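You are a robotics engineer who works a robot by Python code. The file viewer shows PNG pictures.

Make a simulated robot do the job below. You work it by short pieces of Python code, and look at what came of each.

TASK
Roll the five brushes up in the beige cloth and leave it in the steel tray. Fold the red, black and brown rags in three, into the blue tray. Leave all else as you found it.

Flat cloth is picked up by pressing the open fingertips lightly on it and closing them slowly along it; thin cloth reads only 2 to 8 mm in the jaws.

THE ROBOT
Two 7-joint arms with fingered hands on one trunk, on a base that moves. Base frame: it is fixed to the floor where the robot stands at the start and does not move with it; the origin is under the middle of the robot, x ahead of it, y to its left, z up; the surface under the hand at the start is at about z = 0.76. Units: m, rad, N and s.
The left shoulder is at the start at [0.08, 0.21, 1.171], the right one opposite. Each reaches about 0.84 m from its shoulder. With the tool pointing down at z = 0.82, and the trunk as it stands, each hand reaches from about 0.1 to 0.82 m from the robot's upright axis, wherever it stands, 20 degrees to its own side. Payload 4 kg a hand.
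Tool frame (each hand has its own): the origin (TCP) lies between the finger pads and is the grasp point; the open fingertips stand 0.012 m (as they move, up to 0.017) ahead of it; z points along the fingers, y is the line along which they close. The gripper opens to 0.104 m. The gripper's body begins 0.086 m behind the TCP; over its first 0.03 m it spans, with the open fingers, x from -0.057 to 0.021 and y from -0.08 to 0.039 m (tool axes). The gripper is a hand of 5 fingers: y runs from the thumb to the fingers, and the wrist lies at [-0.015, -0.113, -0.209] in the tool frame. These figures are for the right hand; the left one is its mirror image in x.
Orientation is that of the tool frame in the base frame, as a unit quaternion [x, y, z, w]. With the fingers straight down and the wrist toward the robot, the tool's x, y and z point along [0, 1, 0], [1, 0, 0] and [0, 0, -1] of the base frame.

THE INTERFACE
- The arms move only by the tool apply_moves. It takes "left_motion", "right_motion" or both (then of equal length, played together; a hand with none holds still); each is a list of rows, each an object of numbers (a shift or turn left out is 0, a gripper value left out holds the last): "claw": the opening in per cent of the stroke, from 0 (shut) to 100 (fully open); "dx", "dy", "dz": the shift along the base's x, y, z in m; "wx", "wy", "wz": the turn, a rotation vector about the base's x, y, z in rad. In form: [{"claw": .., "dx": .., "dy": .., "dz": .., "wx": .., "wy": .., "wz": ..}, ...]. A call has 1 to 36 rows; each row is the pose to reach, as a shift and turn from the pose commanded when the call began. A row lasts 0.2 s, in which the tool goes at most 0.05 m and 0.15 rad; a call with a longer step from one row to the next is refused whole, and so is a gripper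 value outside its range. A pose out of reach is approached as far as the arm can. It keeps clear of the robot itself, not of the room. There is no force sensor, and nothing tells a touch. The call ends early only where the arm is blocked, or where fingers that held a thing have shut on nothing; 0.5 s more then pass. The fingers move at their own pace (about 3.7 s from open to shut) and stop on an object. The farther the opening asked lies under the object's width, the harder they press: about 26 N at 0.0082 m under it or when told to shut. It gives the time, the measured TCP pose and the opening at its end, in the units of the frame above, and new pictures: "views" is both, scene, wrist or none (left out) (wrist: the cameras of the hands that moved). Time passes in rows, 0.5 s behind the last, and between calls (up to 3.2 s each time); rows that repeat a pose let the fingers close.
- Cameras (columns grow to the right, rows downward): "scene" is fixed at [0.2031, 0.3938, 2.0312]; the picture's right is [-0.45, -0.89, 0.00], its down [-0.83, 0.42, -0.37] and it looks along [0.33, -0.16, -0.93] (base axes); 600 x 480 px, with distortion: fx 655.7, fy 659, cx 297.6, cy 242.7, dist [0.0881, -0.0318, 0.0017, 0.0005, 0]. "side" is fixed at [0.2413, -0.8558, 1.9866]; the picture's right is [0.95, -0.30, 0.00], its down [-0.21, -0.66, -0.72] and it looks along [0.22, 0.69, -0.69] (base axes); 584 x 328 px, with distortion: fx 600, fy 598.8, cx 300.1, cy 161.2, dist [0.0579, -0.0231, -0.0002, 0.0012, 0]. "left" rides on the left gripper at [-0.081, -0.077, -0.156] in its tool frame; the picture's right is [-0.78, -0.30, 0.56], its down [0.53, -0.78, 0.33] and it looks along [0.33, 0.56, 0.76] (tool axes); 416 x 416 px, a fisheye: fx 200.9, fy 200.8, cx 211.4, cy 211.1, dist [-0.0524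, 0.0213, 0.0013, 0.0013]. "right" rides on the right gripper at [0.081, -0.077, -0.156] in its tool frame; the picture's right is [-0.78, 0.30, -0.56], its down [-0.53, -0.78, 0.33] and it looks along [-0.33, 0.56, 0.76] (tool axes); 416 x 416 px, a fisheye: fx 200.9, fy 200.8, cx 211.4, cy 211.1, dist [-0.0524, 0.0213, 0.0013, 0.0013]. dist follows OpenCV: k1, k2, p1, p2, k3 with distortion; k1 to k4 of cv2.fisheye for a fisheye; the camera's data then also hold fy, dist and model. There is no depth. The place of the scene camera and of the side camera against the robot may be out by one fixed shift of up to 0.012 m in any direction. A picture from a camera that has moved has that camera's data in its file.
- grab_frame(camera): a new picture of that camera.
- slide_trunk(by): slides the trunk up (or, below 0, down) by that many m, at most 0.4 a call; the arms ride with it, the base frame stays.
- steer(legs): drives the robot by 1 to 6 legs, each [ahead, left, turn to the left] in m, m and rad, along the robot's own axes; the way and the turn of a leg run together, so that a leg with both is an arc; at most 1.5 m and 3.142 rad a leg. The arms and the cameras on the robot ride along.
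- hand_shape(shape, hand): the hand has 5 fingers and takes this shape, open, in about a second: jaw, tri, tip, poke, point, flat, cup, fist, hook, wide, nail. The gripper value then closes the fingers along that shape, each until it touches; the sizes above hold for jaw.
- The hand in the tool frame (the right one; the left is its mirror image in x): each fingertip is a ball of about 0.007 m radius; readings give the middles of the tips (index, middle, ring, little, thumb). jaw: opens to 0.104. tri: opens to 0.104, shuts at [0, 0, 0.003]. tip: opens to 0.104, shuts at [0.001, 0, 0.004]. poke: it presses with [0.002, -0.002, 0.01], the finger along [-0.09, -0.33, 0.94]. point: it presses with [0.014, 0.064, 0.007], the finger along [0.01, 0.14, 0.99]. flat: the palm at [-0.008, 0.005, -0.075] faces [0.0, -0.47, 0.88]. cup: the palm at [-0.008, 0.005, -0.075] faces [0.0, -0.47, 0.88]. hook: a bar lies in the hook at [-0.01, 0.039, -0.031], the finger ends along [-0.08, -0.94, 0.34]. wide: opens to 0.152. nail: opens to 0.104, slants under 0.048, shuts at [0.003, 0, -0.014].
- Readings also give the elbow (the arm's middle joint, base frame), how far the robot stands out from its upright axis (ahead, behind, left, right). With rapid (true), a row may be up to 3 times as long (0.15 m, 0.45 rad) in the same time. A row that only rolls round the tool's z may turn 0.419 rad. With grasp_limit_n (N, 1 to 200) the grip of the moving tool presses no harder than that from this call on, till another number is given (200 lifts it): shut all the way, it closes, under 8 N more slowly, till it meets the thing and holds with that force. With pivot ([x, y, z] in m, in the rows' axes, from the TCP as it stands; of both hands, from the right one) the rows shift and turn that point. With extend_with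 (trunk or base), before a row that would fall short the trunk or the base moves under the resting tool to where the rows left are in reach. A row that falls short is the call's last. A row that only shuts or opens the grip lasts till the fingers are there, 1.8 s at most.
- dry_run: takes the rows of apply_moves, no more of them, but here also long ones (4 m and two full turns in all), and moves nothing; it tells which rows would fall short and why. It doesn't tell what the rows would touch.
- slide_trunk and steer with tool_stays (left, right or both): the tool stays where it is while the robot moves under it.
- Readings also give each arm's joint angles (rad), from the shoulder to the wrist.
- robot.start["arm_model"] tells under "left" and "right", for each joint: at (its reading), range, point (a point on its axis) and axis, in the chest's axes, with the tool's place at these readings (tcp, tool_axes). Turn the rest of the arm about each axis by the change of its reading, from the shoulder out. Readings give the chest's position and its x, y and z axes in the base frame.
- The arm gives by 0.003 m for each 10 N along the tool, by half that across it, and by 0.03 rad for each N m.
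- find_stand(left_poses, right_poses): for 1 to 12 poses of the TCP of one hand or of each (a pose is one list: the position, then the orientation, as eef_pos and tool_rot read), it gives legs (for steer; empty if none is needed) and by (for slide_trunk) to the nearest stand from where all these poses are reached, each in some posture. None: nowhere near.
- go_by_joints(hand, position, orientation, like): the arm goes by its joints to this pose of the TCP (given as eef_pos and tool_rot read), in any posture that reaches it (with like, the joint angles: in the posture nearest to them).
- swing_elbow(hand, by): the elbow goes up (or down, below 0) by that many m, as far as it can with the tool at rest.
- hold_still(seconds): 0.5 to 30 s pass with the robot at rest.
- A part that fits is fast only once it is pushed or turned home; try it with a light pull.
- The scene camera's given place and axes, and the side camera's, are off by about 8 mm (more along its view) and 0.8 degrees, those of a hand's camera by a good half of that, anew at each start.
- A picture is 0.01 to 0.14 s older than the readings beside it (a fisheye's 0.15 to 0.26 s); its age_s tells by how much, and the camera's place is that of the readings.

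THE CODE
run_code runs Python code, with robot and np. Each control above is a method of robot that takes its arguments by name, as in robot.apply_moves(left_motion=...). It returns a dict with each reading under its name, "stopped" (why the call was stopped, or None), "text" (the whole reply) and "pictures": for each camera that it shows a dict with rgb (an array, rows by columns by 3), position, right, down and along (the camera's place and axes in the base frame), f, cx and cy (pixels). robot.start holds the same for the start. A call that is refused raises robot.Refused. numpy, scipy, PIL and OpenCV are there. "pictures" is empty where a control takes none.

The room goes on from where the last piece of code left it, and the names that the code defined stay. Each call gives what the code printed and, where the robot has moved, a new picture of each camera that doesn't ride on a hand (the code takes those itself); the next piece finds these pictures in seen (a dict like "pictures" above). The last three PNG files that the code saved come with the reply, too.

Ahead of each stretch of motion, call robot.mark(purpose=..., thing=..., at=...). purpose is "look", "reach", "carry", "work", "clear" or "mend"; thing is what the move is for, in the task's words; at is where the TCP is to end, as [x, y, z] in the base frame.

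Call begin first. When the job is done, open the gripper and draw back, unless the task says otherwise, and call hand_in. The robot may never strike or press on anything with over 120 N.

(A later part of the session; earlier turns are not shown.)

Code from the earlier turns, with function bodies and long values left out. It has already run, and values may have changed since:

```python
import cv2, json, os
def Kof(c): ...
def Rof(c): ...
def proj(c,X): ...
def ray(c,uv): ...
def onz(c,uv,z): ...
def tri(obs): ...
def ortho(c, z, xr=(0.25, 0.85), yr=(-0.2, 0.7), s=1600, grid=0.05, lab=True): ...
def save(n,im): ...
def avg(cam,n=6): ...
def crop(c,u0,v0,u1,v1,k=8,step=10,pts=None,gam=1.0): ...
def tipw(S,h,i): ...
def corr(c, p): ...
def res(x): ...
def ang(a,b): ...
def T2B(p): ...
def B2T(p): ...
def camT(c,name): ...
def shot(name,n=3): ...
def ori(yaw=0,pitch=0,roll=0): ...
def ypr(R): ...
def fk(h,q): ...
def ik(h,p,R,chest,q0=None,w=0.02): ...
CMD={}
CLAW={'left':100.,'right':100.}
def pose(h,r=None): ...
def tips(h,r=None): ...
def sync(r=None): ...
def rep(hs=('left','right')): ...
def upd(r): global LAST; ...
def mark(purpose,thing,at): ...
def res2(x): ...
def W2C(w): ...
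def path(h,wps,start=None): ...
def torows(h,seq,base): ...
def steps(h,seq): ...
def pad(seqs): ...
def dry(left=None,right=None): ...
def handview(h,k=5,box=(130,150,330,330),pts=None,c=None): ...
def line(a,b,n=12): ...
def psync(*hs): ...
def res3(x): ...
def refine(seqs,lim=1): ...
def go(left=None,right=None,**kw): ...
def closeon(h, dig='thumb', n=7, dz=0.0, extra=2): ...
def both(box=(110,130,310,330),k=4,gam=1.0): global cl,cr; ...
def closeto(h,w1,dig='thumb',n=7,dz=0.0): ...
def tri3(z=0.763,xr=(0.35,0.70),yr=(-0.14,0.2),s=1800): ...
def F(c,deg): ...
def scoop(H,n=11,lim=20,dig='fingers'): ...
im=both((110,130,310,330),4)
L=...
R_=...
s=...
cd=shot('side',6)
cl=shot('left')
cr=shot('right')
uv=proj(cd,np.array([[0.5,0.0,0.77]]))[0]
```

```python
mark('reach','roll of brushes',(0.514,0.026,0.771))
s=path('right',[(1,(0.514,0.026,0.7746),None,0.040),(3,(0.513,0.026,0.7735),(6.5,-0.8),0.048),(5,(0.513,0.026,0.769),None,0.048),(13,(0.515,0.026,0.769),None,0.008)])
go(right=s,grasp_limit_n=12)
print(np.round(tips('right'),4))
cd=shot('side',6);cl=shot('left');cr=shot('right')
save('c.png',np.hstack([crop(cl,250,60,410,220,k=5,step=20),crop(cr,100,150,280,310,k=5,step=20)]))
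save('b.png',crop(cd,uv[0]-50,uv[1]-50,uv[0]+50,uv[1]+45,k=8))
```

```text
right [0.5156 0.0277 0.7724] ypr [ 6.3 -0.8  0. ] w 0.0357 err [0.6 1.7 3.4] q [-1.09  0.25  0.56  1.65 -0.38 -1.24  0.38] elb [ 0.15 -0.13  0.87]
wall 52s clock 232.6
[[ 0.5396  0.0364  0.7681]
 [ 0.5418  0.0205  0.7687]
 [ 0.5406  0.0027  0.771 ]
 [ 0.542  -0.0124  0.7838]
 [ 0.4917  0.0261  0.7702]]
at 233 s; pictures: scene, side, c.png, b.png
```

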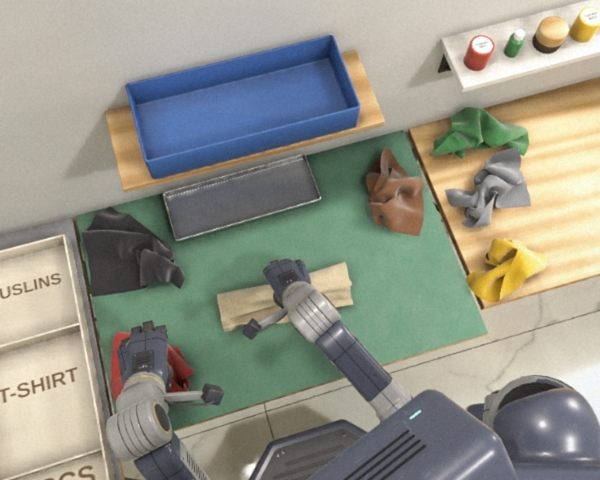

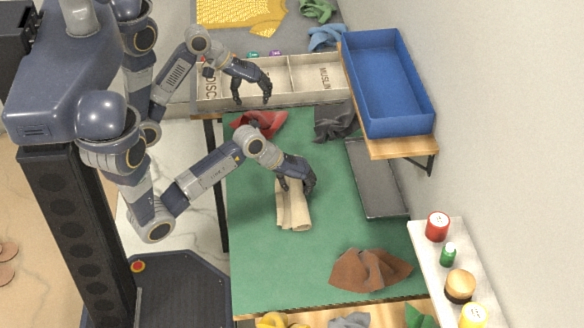

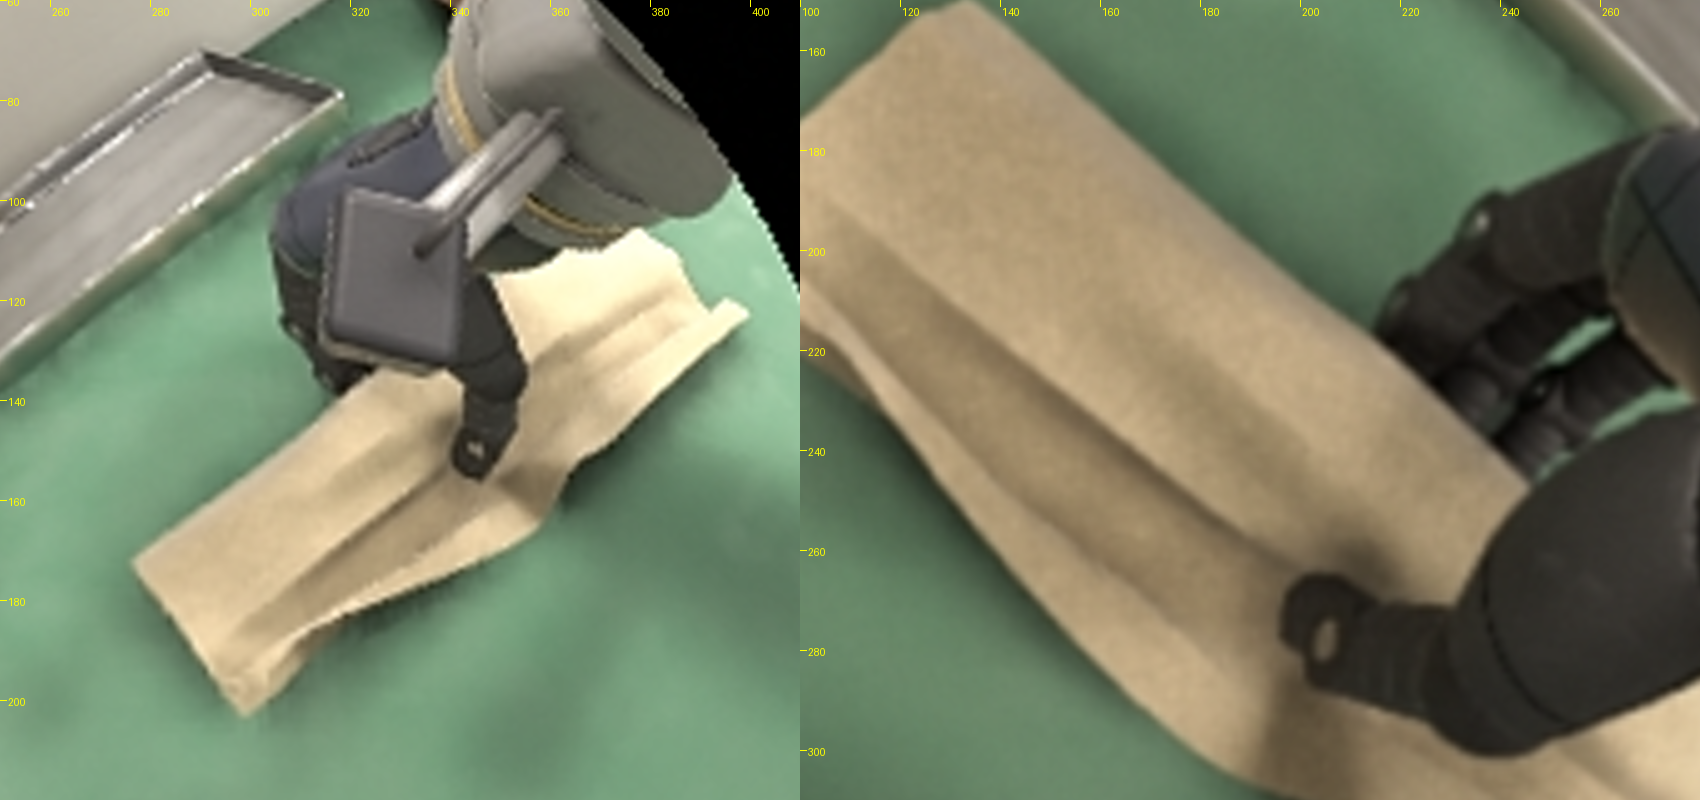

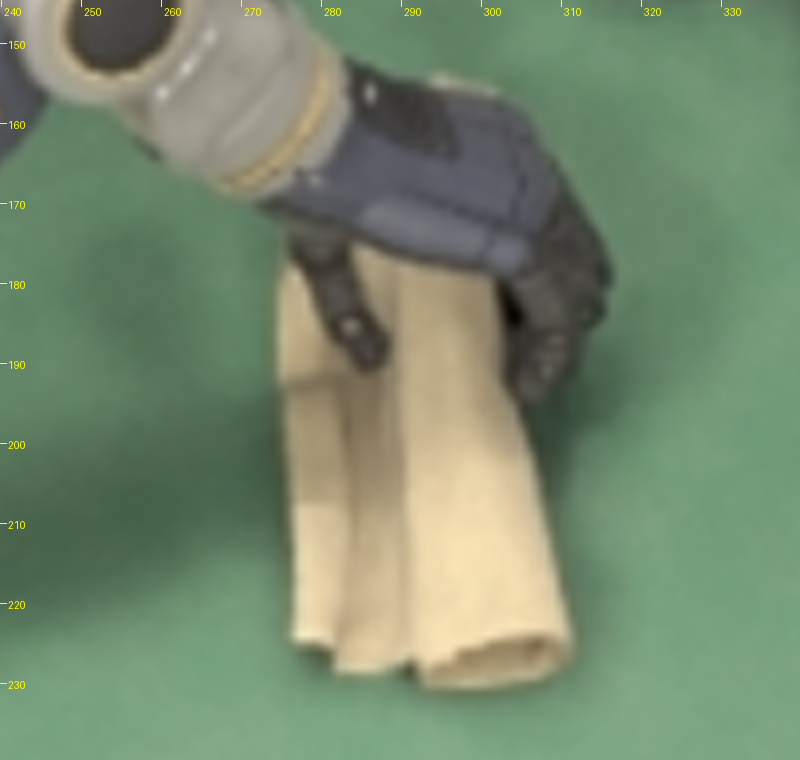

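```python
print(pose('right')[0], CMD['right'][0], CLAW)
mark('carry','roll of brushes',(0.53,0.028,0.84))
s=path('right',[(3,(0.515,0.026,0.780),None,None),(10,(0.53,0.029,0.84),(5,-4),None)])
go(right=s,grasp_limit_n=12)
print(np.round(tips('right'),4))
cs=shot('scene');cd=shot('side',6);cl=shot('left');cr=shot('right')
save('c.png',np.hstack([crop(cl,230,30,400,200,k=5,step=20),crop(cr,60,110,330,337,k=3.75,step=20)[:850]]))
uv=proj(cd,np.array([[0.52,0.0,0.82]]))[0]
save('b.png',crop(cd,uv[0]-50,uv[1]-50,uv[0]+50,uv[1]+55,k=8))
```

```text
[0.5156 0.0277 0.7724] [0.515 0.026 0.769] {'left': 57.6923076923077, 'right': 7.6923076923076925}
right [0.5302 0.03   0.8399] ypr [ 4.7 -3.9 -0.1] w 0.0214 err [ 0.2  1.  -0.1] q [-1.05  0.37  0.53  1.74 -0.45 -1.38  0.32] elb [ 0.17 -0.1   0.88]
wall 52s clock 235.4
[[ 0.5482  0.0374  0.8379]
 [ 0.5498  0.0209  0.8383]
 [ 0.5466  0.0051  0.8401]
 [ 0.5481 -0.0111  0.8531]
 [ 0.5154  0.0297  0.8375]]
at 239 s; pictures: scene, side, c.png, b.png
```

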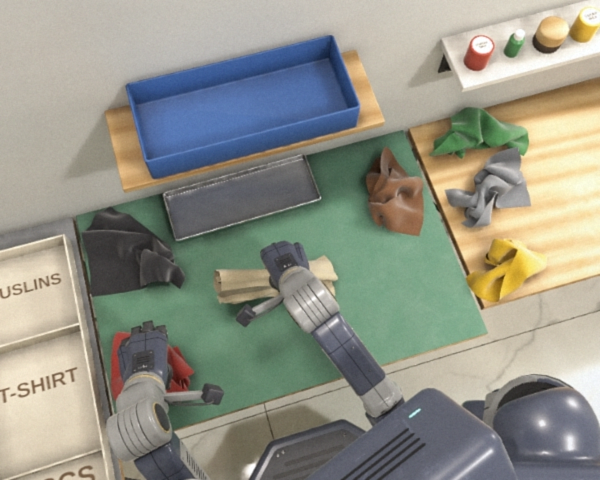

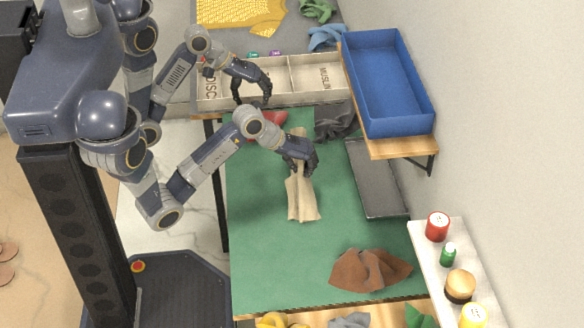

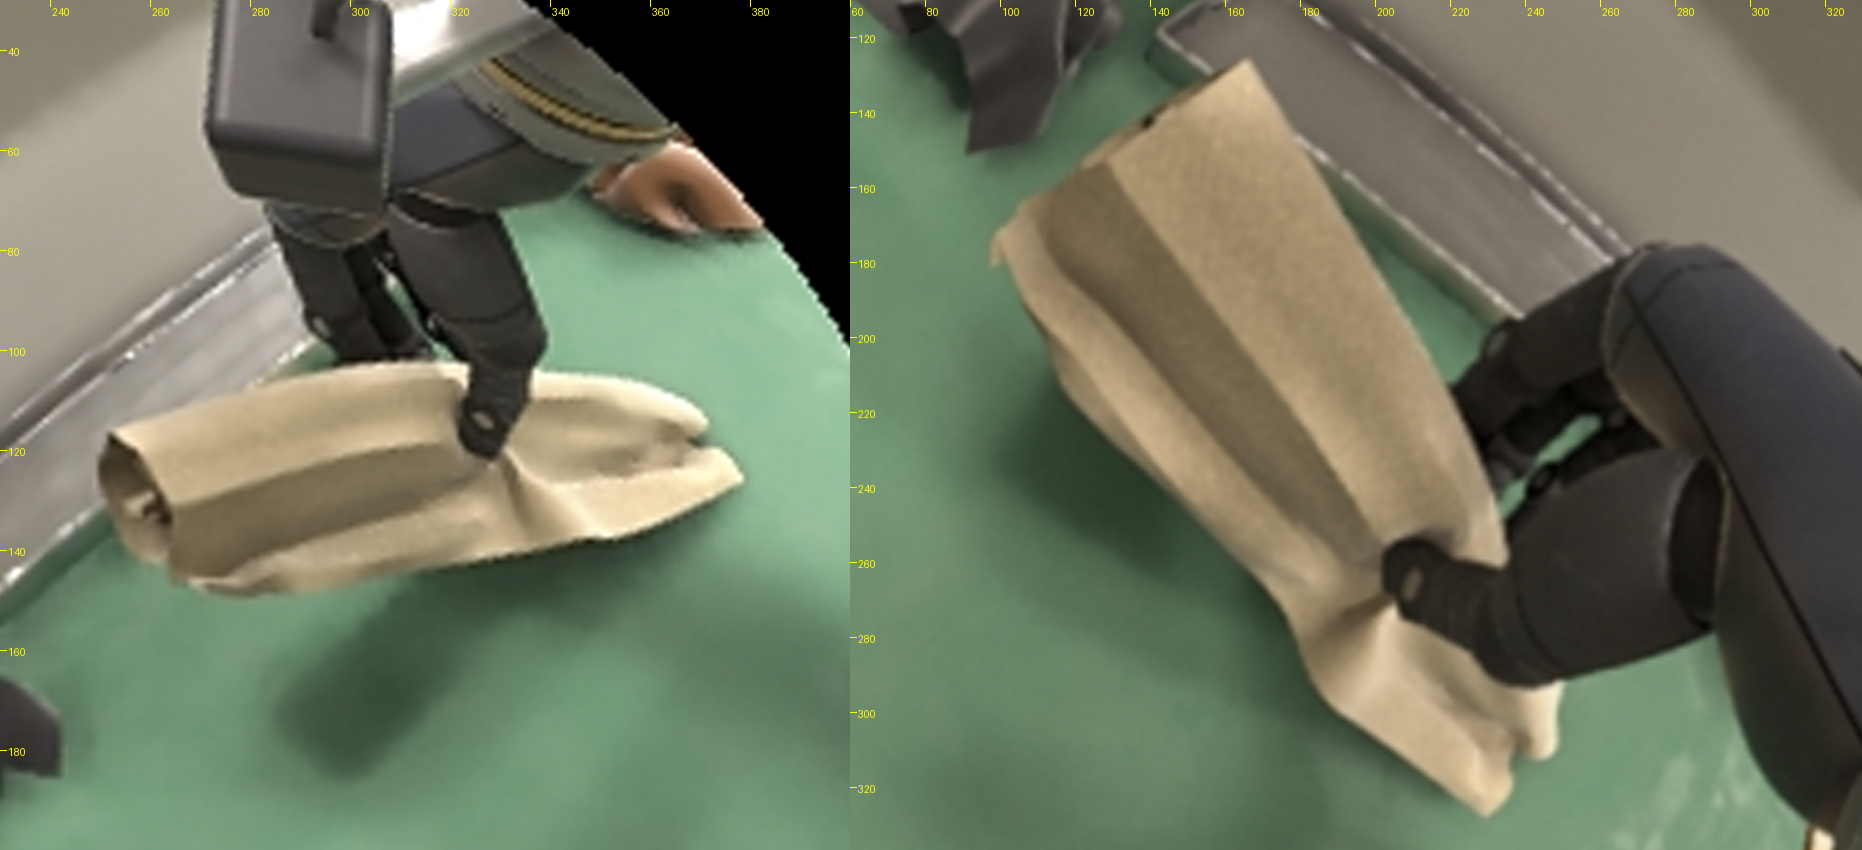

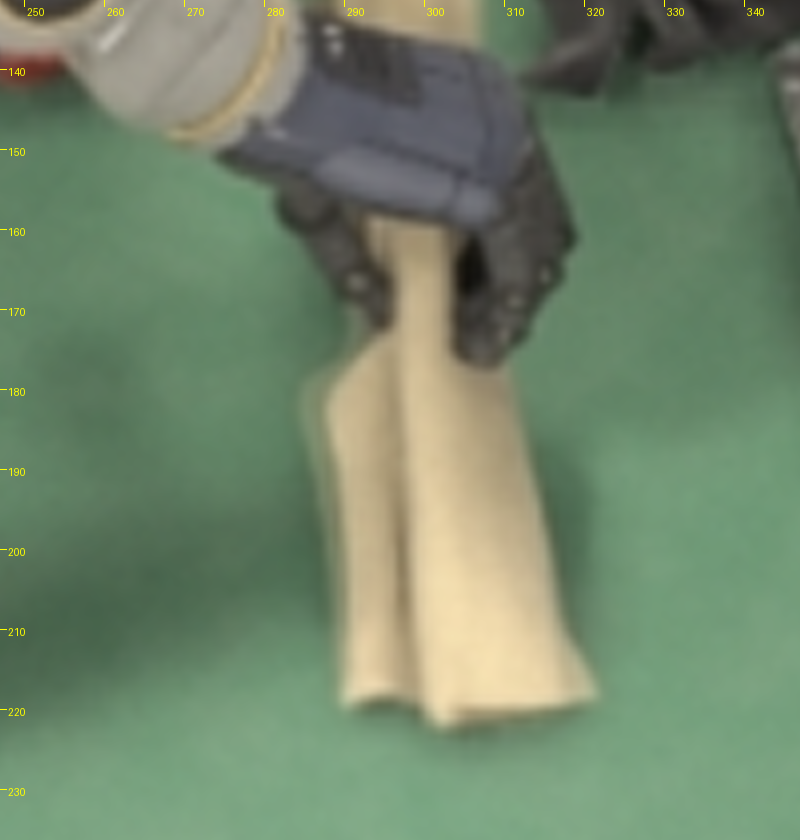

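```python
print(tri([(cl,np.array([[252,117]])),(cr,np.array([[166.7,126.5]]))]))
print(tri([(cl,np.array([[378.6,125.6]])),(cr,np.array([[230.7,327.3]]))]))
print(tri([(cl,np.array([[371,115]])),(cr,np.array([[246,311]]))]))
print(tri([(cl,np.array([[264,131]])),(cr,np.array([[129,153]]))]))
uvs=proj(cs,np.array([[0.53,0.03,0.83]]))[0]
save('a.png',crop(cs,uvs[0]-90,uvs[1]-55,uvs[0]+90,uvs[1]+55,k=8))
cl2=shot('left',6)
save('b.png',crop(cl2,235,95,305,160,k=13))
```

```text
(array([0.5584, 0.1296, 0.8921]), [0.0019, 0.0019])
(array([ 0.4848, -0.0761,  0.7665]), [0.0005, 0.0005])
(array([ 0.52  , -0.1001,  0.7585]), [0.0022, 0.0022])
(array([0.5206, 0.1346, 0.8876]), [0.001, 0.001])
at 241 s; pictures: a.png, b.png
```

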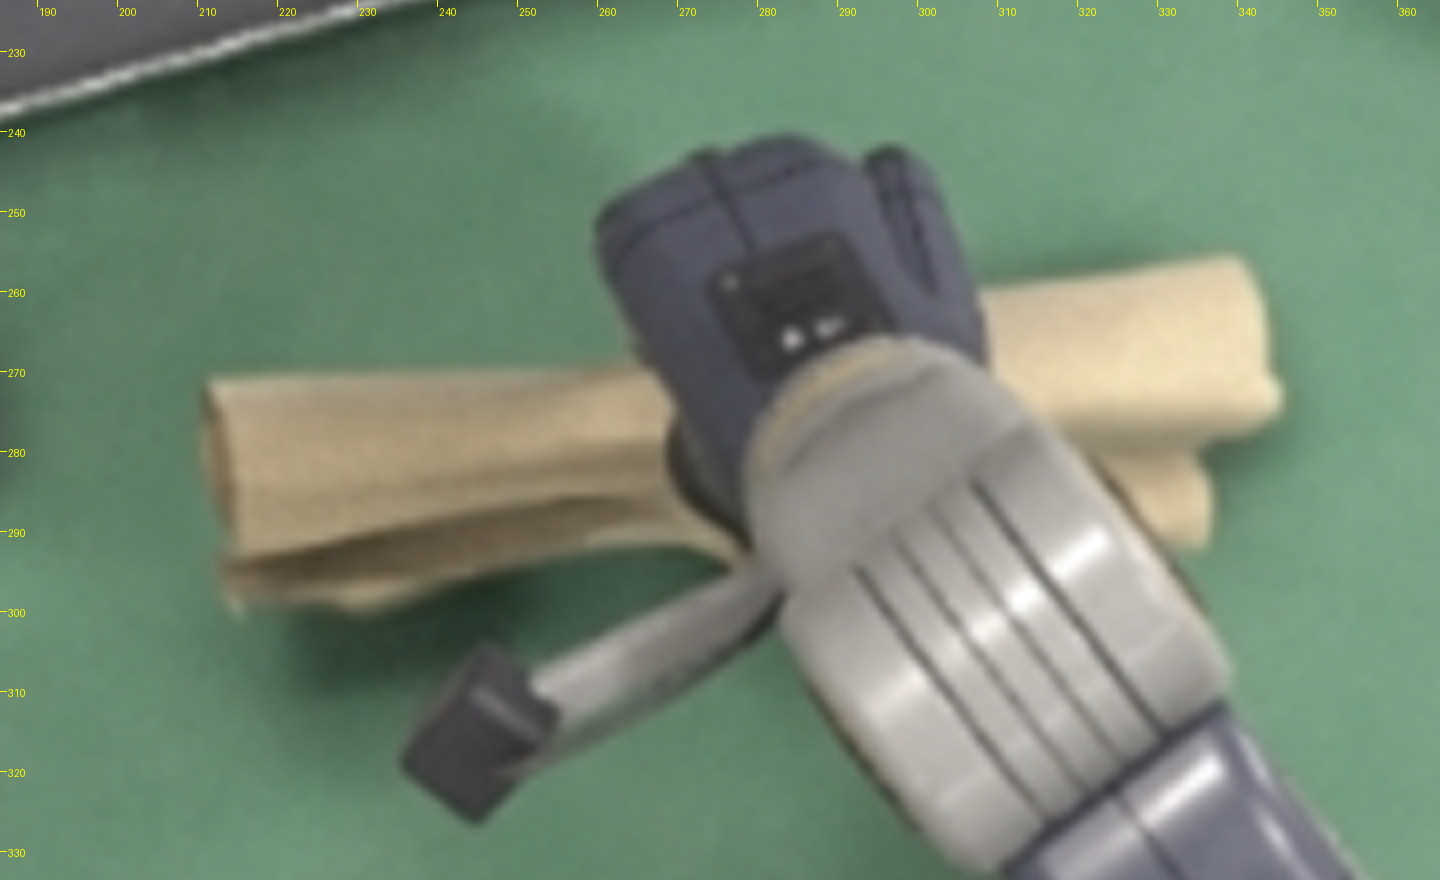

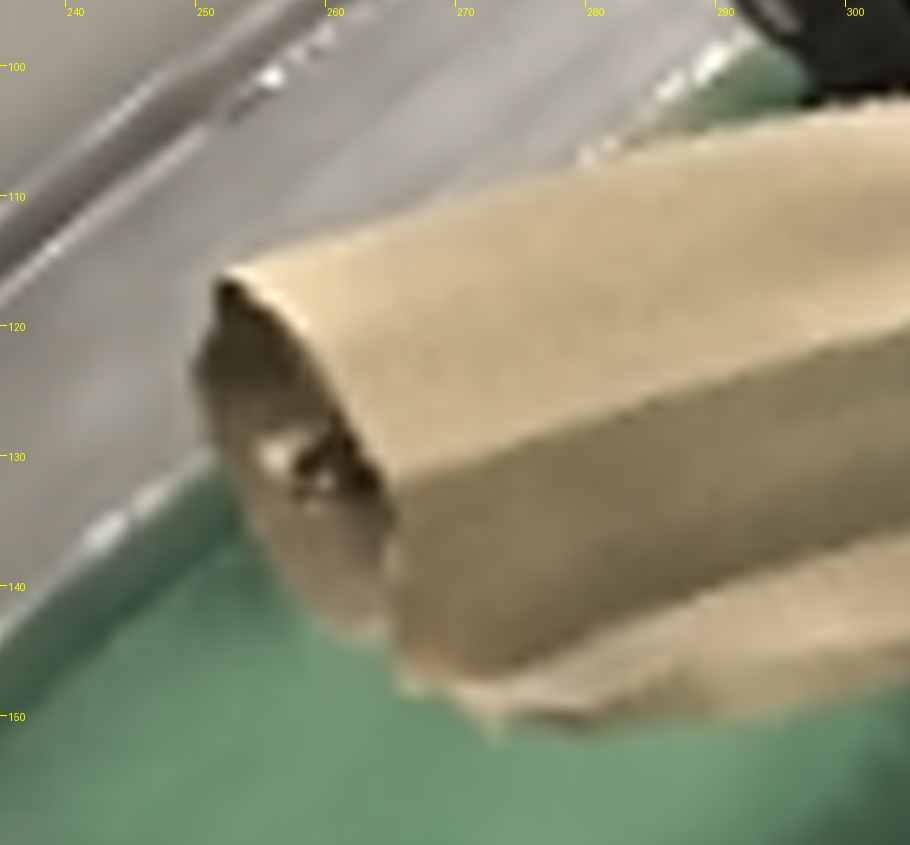

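```python
mark('mend','roll of brushes',(0.54,0.028,0.775))
s=path('right',[(5,(0.536,0.030,0.795),(3,-2),None),(8,(0.540,0.030,0.775),(2,-1),None),(9,(0.540,0.030,0.7745),None,0.02),(13,(0.540,0.030,0.7755),None,0.052)])
ok=go(right=s,grasp_limit_n=12)
if ok:
    mark('reach','roll of brushes',(0.54,-0.088,0.825))
    R_=path('right',[(3,(0.540,0.028,0.82),None,0.065),(8,(0.54,-0.088,0.83),(7,0),0.066)])
    L=path('left',[(3,(0.435,0.25,0.895),None,None),(8,(0.535,0.135,0.83),(-4,0),0.066)])
    go(L,R_)
cs=shot('scene');cd=shot('side',6);cl=shot('left');cr=shot('right')
save('a.png',tri3(0.772,(0.42,0.64),(-0.16,0.2),1500))
save('c.png',np.hstack([cv2.resize(c['rgb'],None,fx=2,fy=2,interpolation=cv2.INTER_CUBIC) for c in (cl,cr)]))
uv=proj(cd,np.array([[0.53,0.0,0.77]]))[0]
save('b.png',crop(cd,uv[0]-50,uv[1]-50,uv[0]+50,uv[1]+45,k=8))
```

```text
right [0.5402 0.0308 0.775 ] ypr [ 1.9 -1.  -0.1] w 0.0505 err [ 0.2  0.8 -0.5] q [-1.06  0.35  0.58  1.56 -0.46 -1.24  0.42] elb [ 0.17 -0.11  0.88]
wall 156s clock 245.2
left [0.5353 0.1345 0.8297] ypr [-4.1 -0.   0.4] w 0.0651 err [ 0.3 -0.5 -0.3] q [ 0.39  0.28 -0.75  1.87 -0.02 -1.47  0.33] elb [0.2  0.27 0.88]
right [ 0.5406 -0.0873  0.8298] ypr [ 6.8  0.2 -0. ] w 0.0642 err [ 0.6  0.7 -0.2] q [-0.82  0.3   0.68  1.84 -0.17 -1.43 -0.06] elb [ 0.17 -0.12  0.88]
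wall 21s clock 247.3
at 247 s; pictures: scene, side, a.png, c.png, b.png
```

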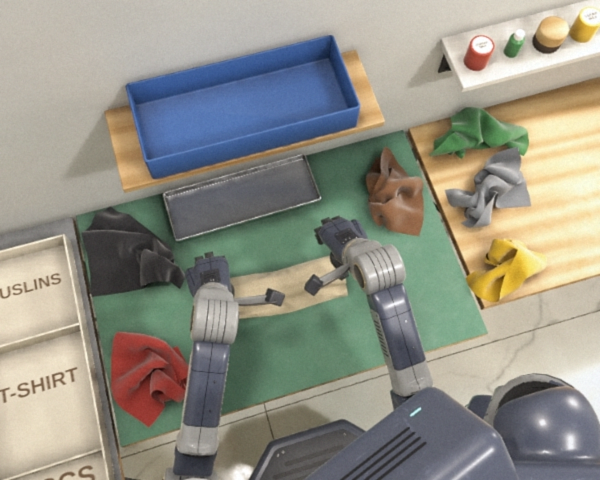

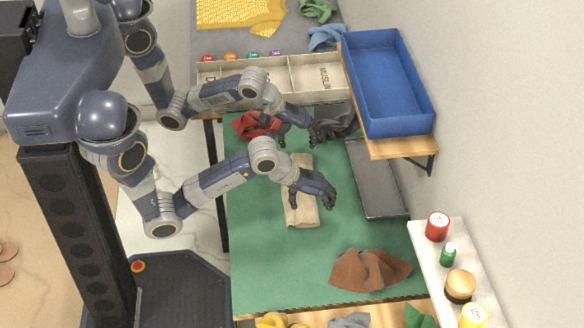

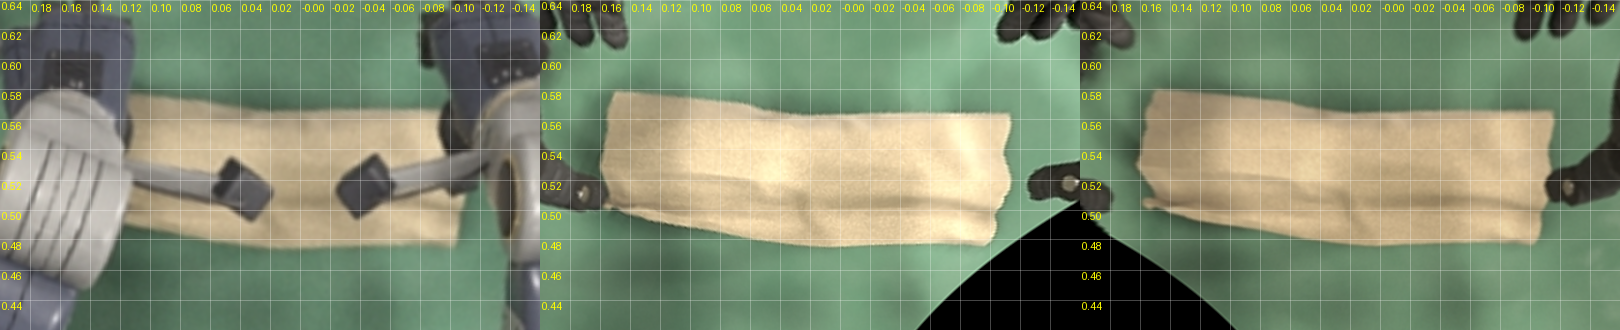

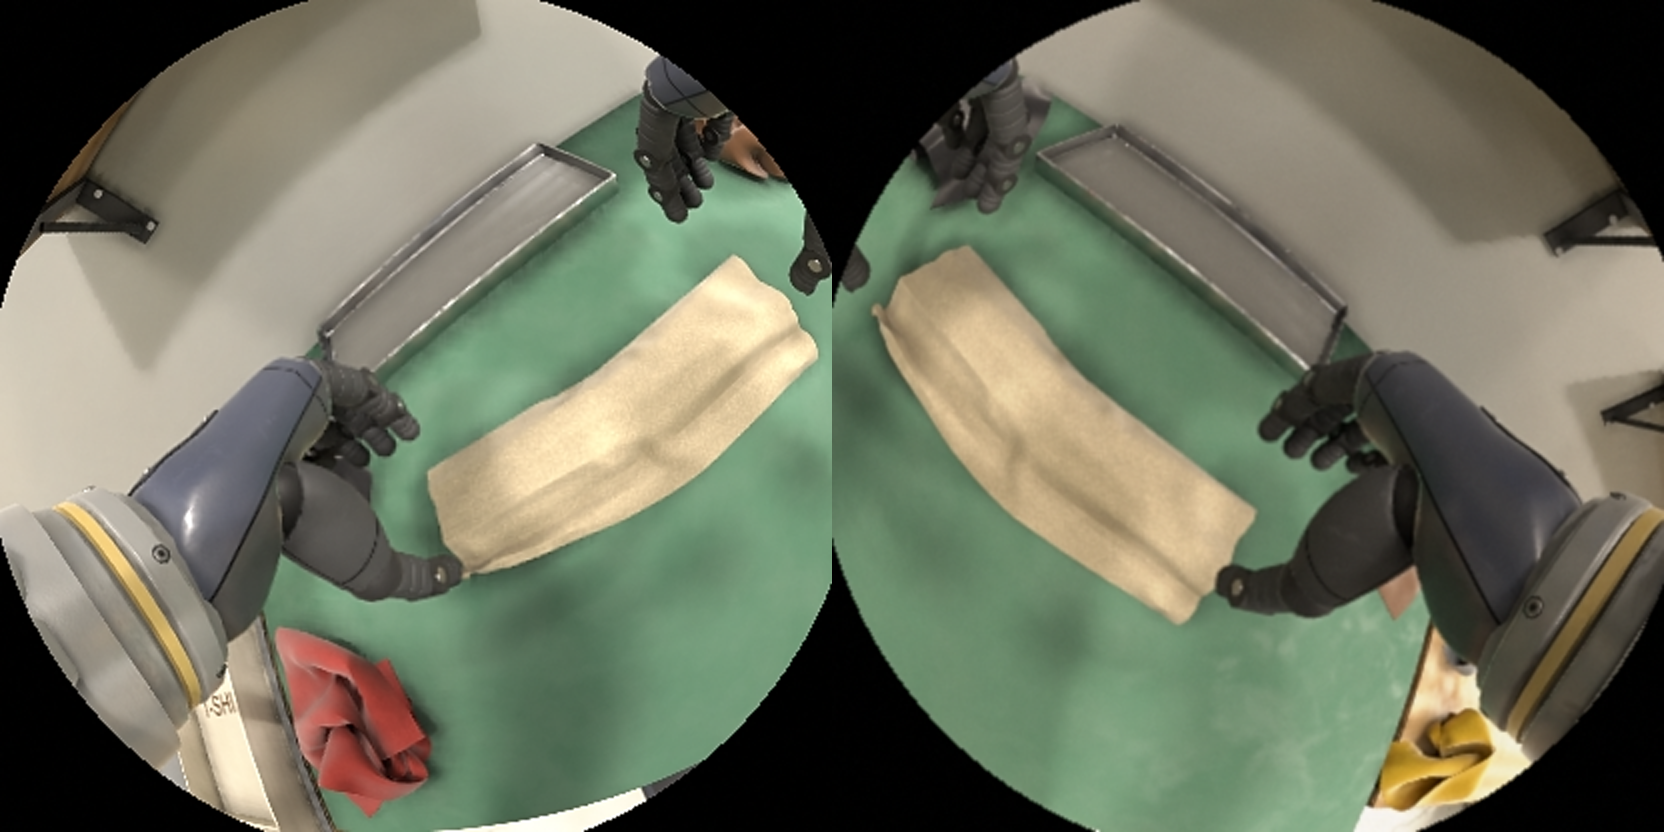

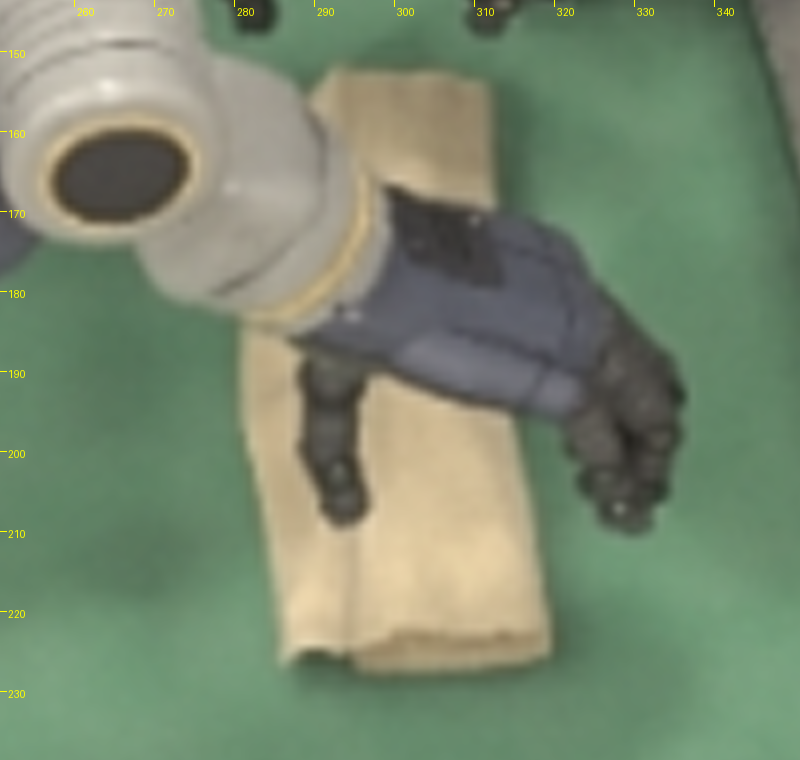

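```python
mark('reach','roll of brushes',(0.55,0.131,0.772))
L=path('left',[(3,(0.550,0.131,0.790),(-6,-0.6),0.066),(5,(0.550,0.131,0.7722),None,0.064),(18,(0.550,0.131,0.7721),None,0.0)])
R_=path('right',[(3,(0.539,-0.084,0.790),(4,-0.6),0.066),(5,(0.539,-0.084,0.7732),None,0.064),(18,(0.539,-0.084,0.7731),None,0.0)])
ok=go(L,R_,grasp_limit_n=15)
for h in('left','right'):print(h,np.round(tips(h)[[0,1,4]],4).tolist())
im=both((110,130,310,330),4);save('b.png',im)
cs=shot('scene');save('a.png',tri3(0.772,(0.42,0.64),(-0.16,0.2),1500))
```

```text
left [0.5505 0.1309 0.772 ] ypr [-5.9 -0.6  0.1] w 0.0093 err [ 0.5 -0.1 -0.1] q [ 0.4   0.21 -0.74  1.72 -0.03 -1.23  0.28] elb [0.17 0.26 0.87]
right [ 0.5397 -0.0834  0.7739] ypr [ 3.7 -0.8  0.2] w 0.0112 err [0.7 0.6 0.8] q [-0.87  0.18  0.66  1.74 -0.18 -1.22  0.1 ] elb [ 0.15 -0.15  0.87]
wall 132s clock 254.2
left [[0.5619, 0.1233, 0.7681], [0.5609, 0.1412, 0.77], [0.5496, 0.1295, 0.7737]]
right [[0.5515, -0.0761, 0.7714], [0.5534, -0.0938, 0.7717], [0.5345, -0.0828, 0.7731]]
at 255 s; pictures: scene, side, b.png, a.png
```

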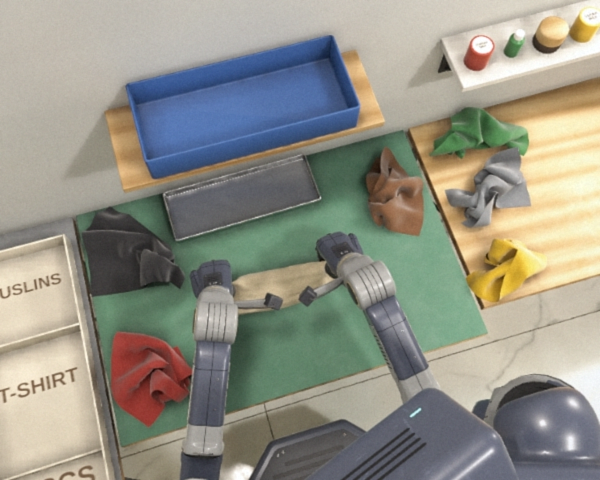

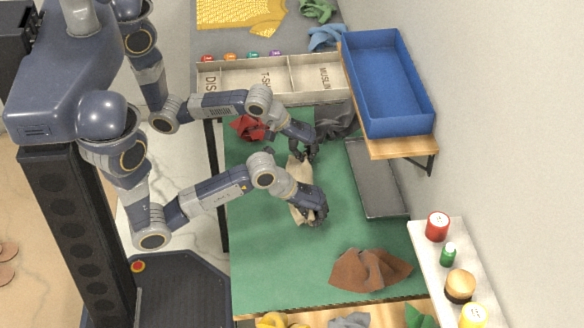

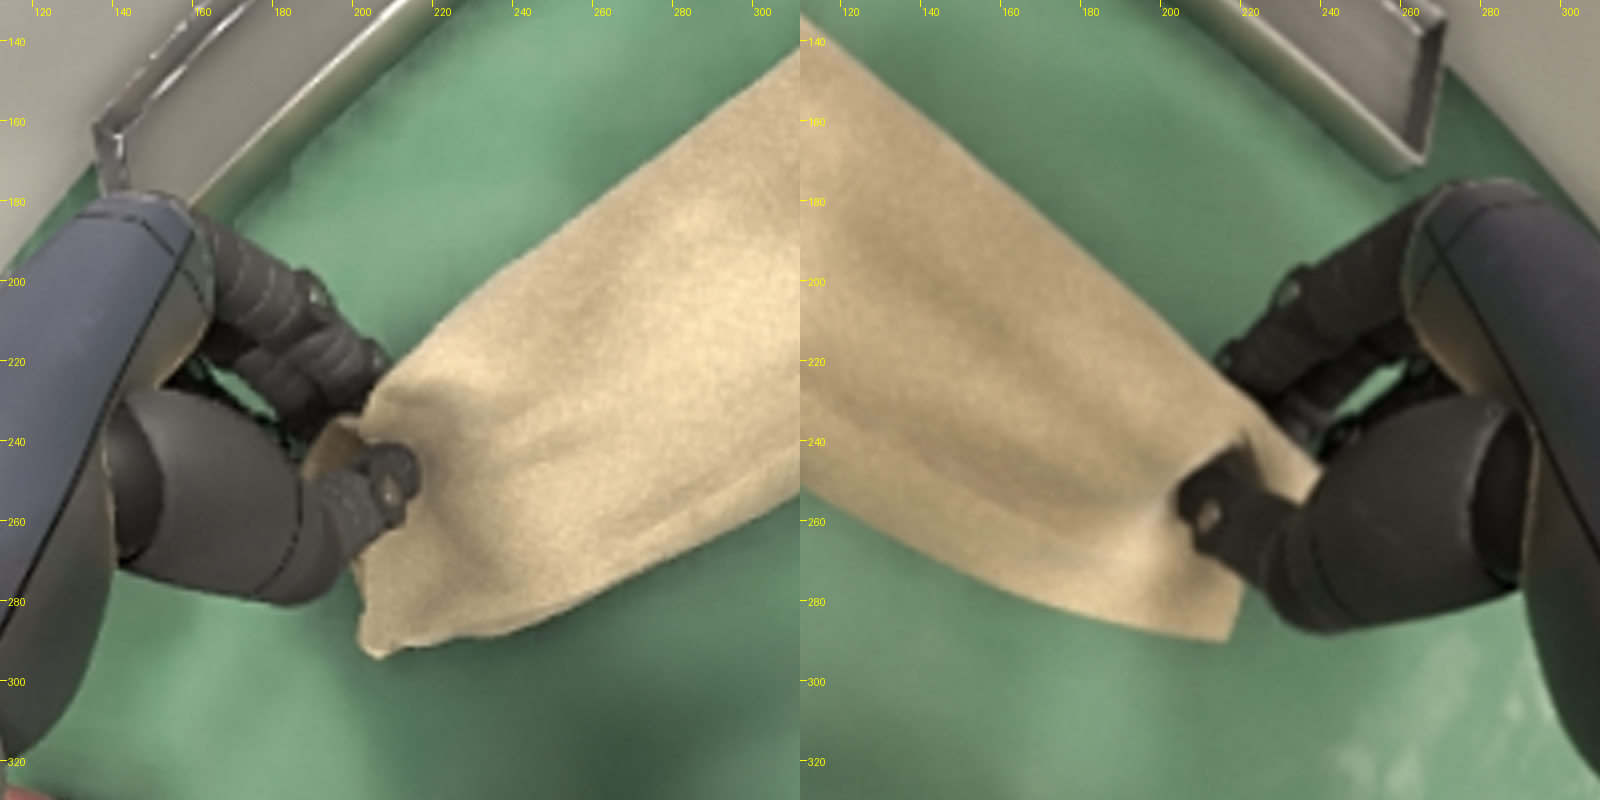

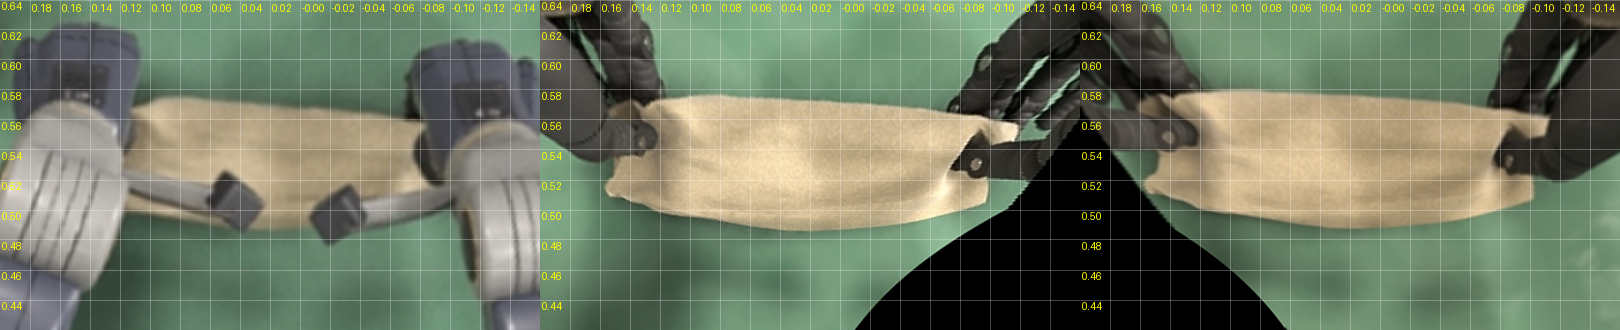

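```python
mark('carry','roll of brushes',(0.56,0.135,0.815))
L=path('left',[(2,(0.550,0.131,0.779),None,0.0),(7,(0.556,0.133,0.812),(-5,-4),None)])
R_=path('right',[(2,(0.540,-0.084,0.780),None,0.0),(7,(0.548,-0.083,0.813),(4.5,-4),None)])
ok=go(L,R_,grasp_limit_n=15)
cs=shot('scene');cd=shot('side',6);cl=shot('left');cr=shot('right')
save('a.png',tri3(0.805,(0.44,0.64),(-0.16,0.2),1500))
save('c.png',np.hstack([crop(cl,160,80,416,336,k=3.2,step=20),crop(cr,0,80,256,336,k=3.2,step=20)]))
uv=proj(cd,np.array([[0.55,0.0,0.80]]))[0]
save('b.png',crop(cd,uv[0]-50,uv[1]-50,uv[0]+50,uv[1]+50,k=8))
```

```text
left [0.5565 0.133  0.8121] ypr [-4.8 -4.  -0.2] w 0.0084 err [ 0.5 -0.   0.1] q [ 0.39  0.25 -0.73  1.81 -0.04 -1.3   0.3 ] elb [0.18 0.27 0.87]
right [ 0.5488 -0.0823  0.8123] ypr [ 4.3 -4.  -0. ] w 0.0031 err [ 0.8  0.7 -0.7] q [-0.9   0.23  0.71  1.82 -0.2  -1.27  0.05] elb [ 0.16 -0.14  0.87]
wall 54s clock 256.6
at 258 s; pictures: scene, side, a.png, c.png, b.png
```

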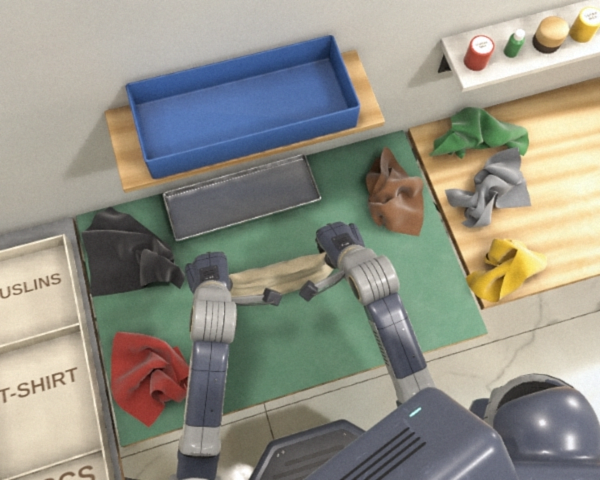

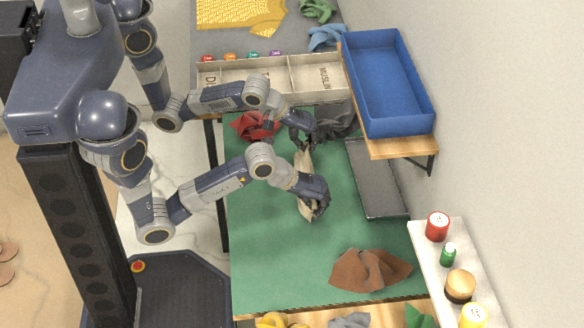

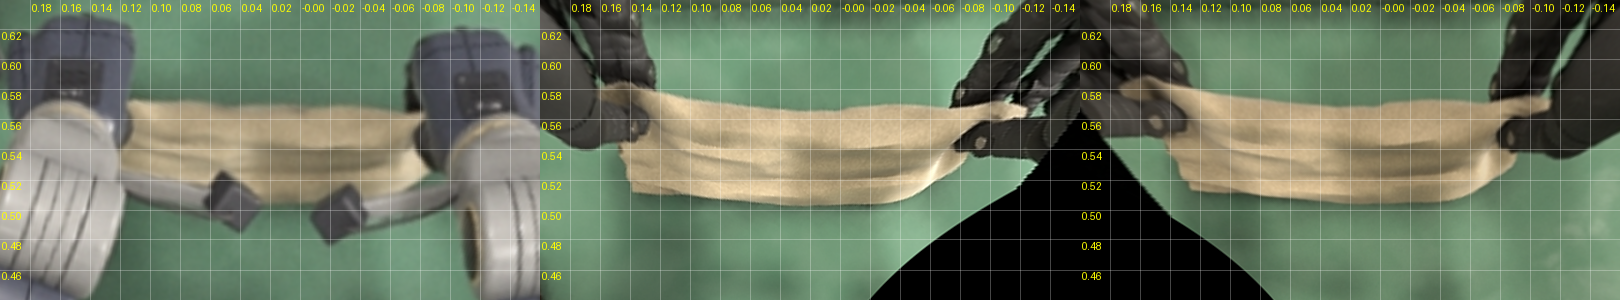

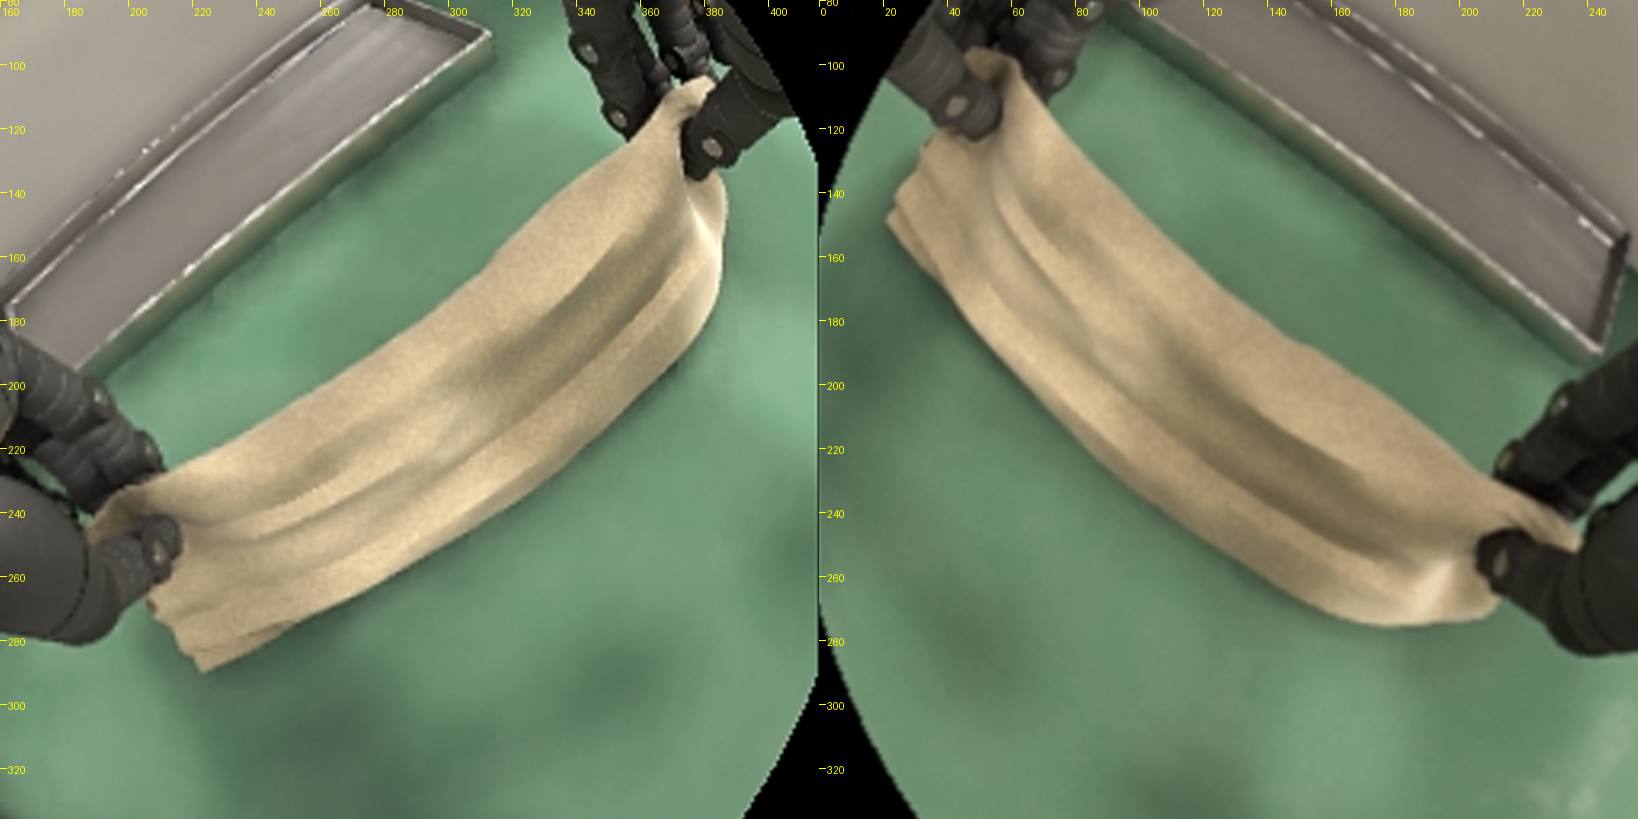

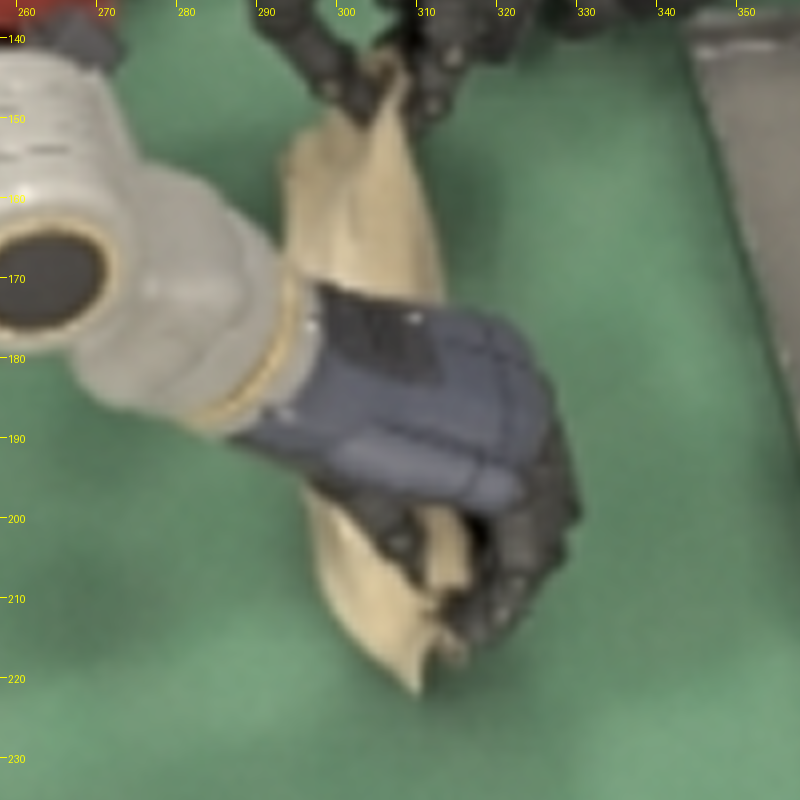

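```python
mark('carry','roll of brushes',(0.61,0.146,0.86))
L=path('left',[(4,(0.570,0.138,0.845),(-4.5,-8),None),(8,(0.612,0.146,0.860),(-4,-14),None)])
R_=path('right',[(4,(0.566,-0.079,0.846),(5,-8),None),(8,(0.612,-0.071,0.861),(6,-14),None)])
ok=go(L,R_,grasp_limit_n=15)
cs=shot('scene');cd=shot('side',6);cl=shot('left');cr=shot('right')
save('a.png',np.hstack([ortho(c,0.775,(0.64,0.84),(-0.16,0.24),1300,0.02) for c in(cs,cl,cr)]))
save('c.png',np.hstack([crop(cl,160,80,416,336,k=3.2,step=20),crop(cr,0,80,256,336,k=3.2,step=20)]))
uv=proj(cd,np.array([[0.61,0.0,0.83]]))[0]
save('b.png',crop(cd,uv[0]-50,uv[1]-50,uv[0]+50,uv[1]+50,k=8))
```

```text
left [0.6127 0.1462 0.8601] ypr [ -3.9 -14.1   0.2] w 0.0084 err [0.7 0.2 0.1] q [ 0.38  0.35 -0.69  1.78 -0.03 -1.19  0.32] elb [0.21 0.28 0.88]
right [ 0.613  -0.0705  0.8602] ypr [  5.7 -13.8  -0.1] w 0.0025 err [ 1.   0.5 -0.8] q [-0.81  0.39  0.67  1.74 -0.22 -1.14 -0.06] elb [ 0.19 -0.11  0.89]
wall 39s clock 260.0
at 261 s; pictures: scene, side, a.png, c.png, b.png
```

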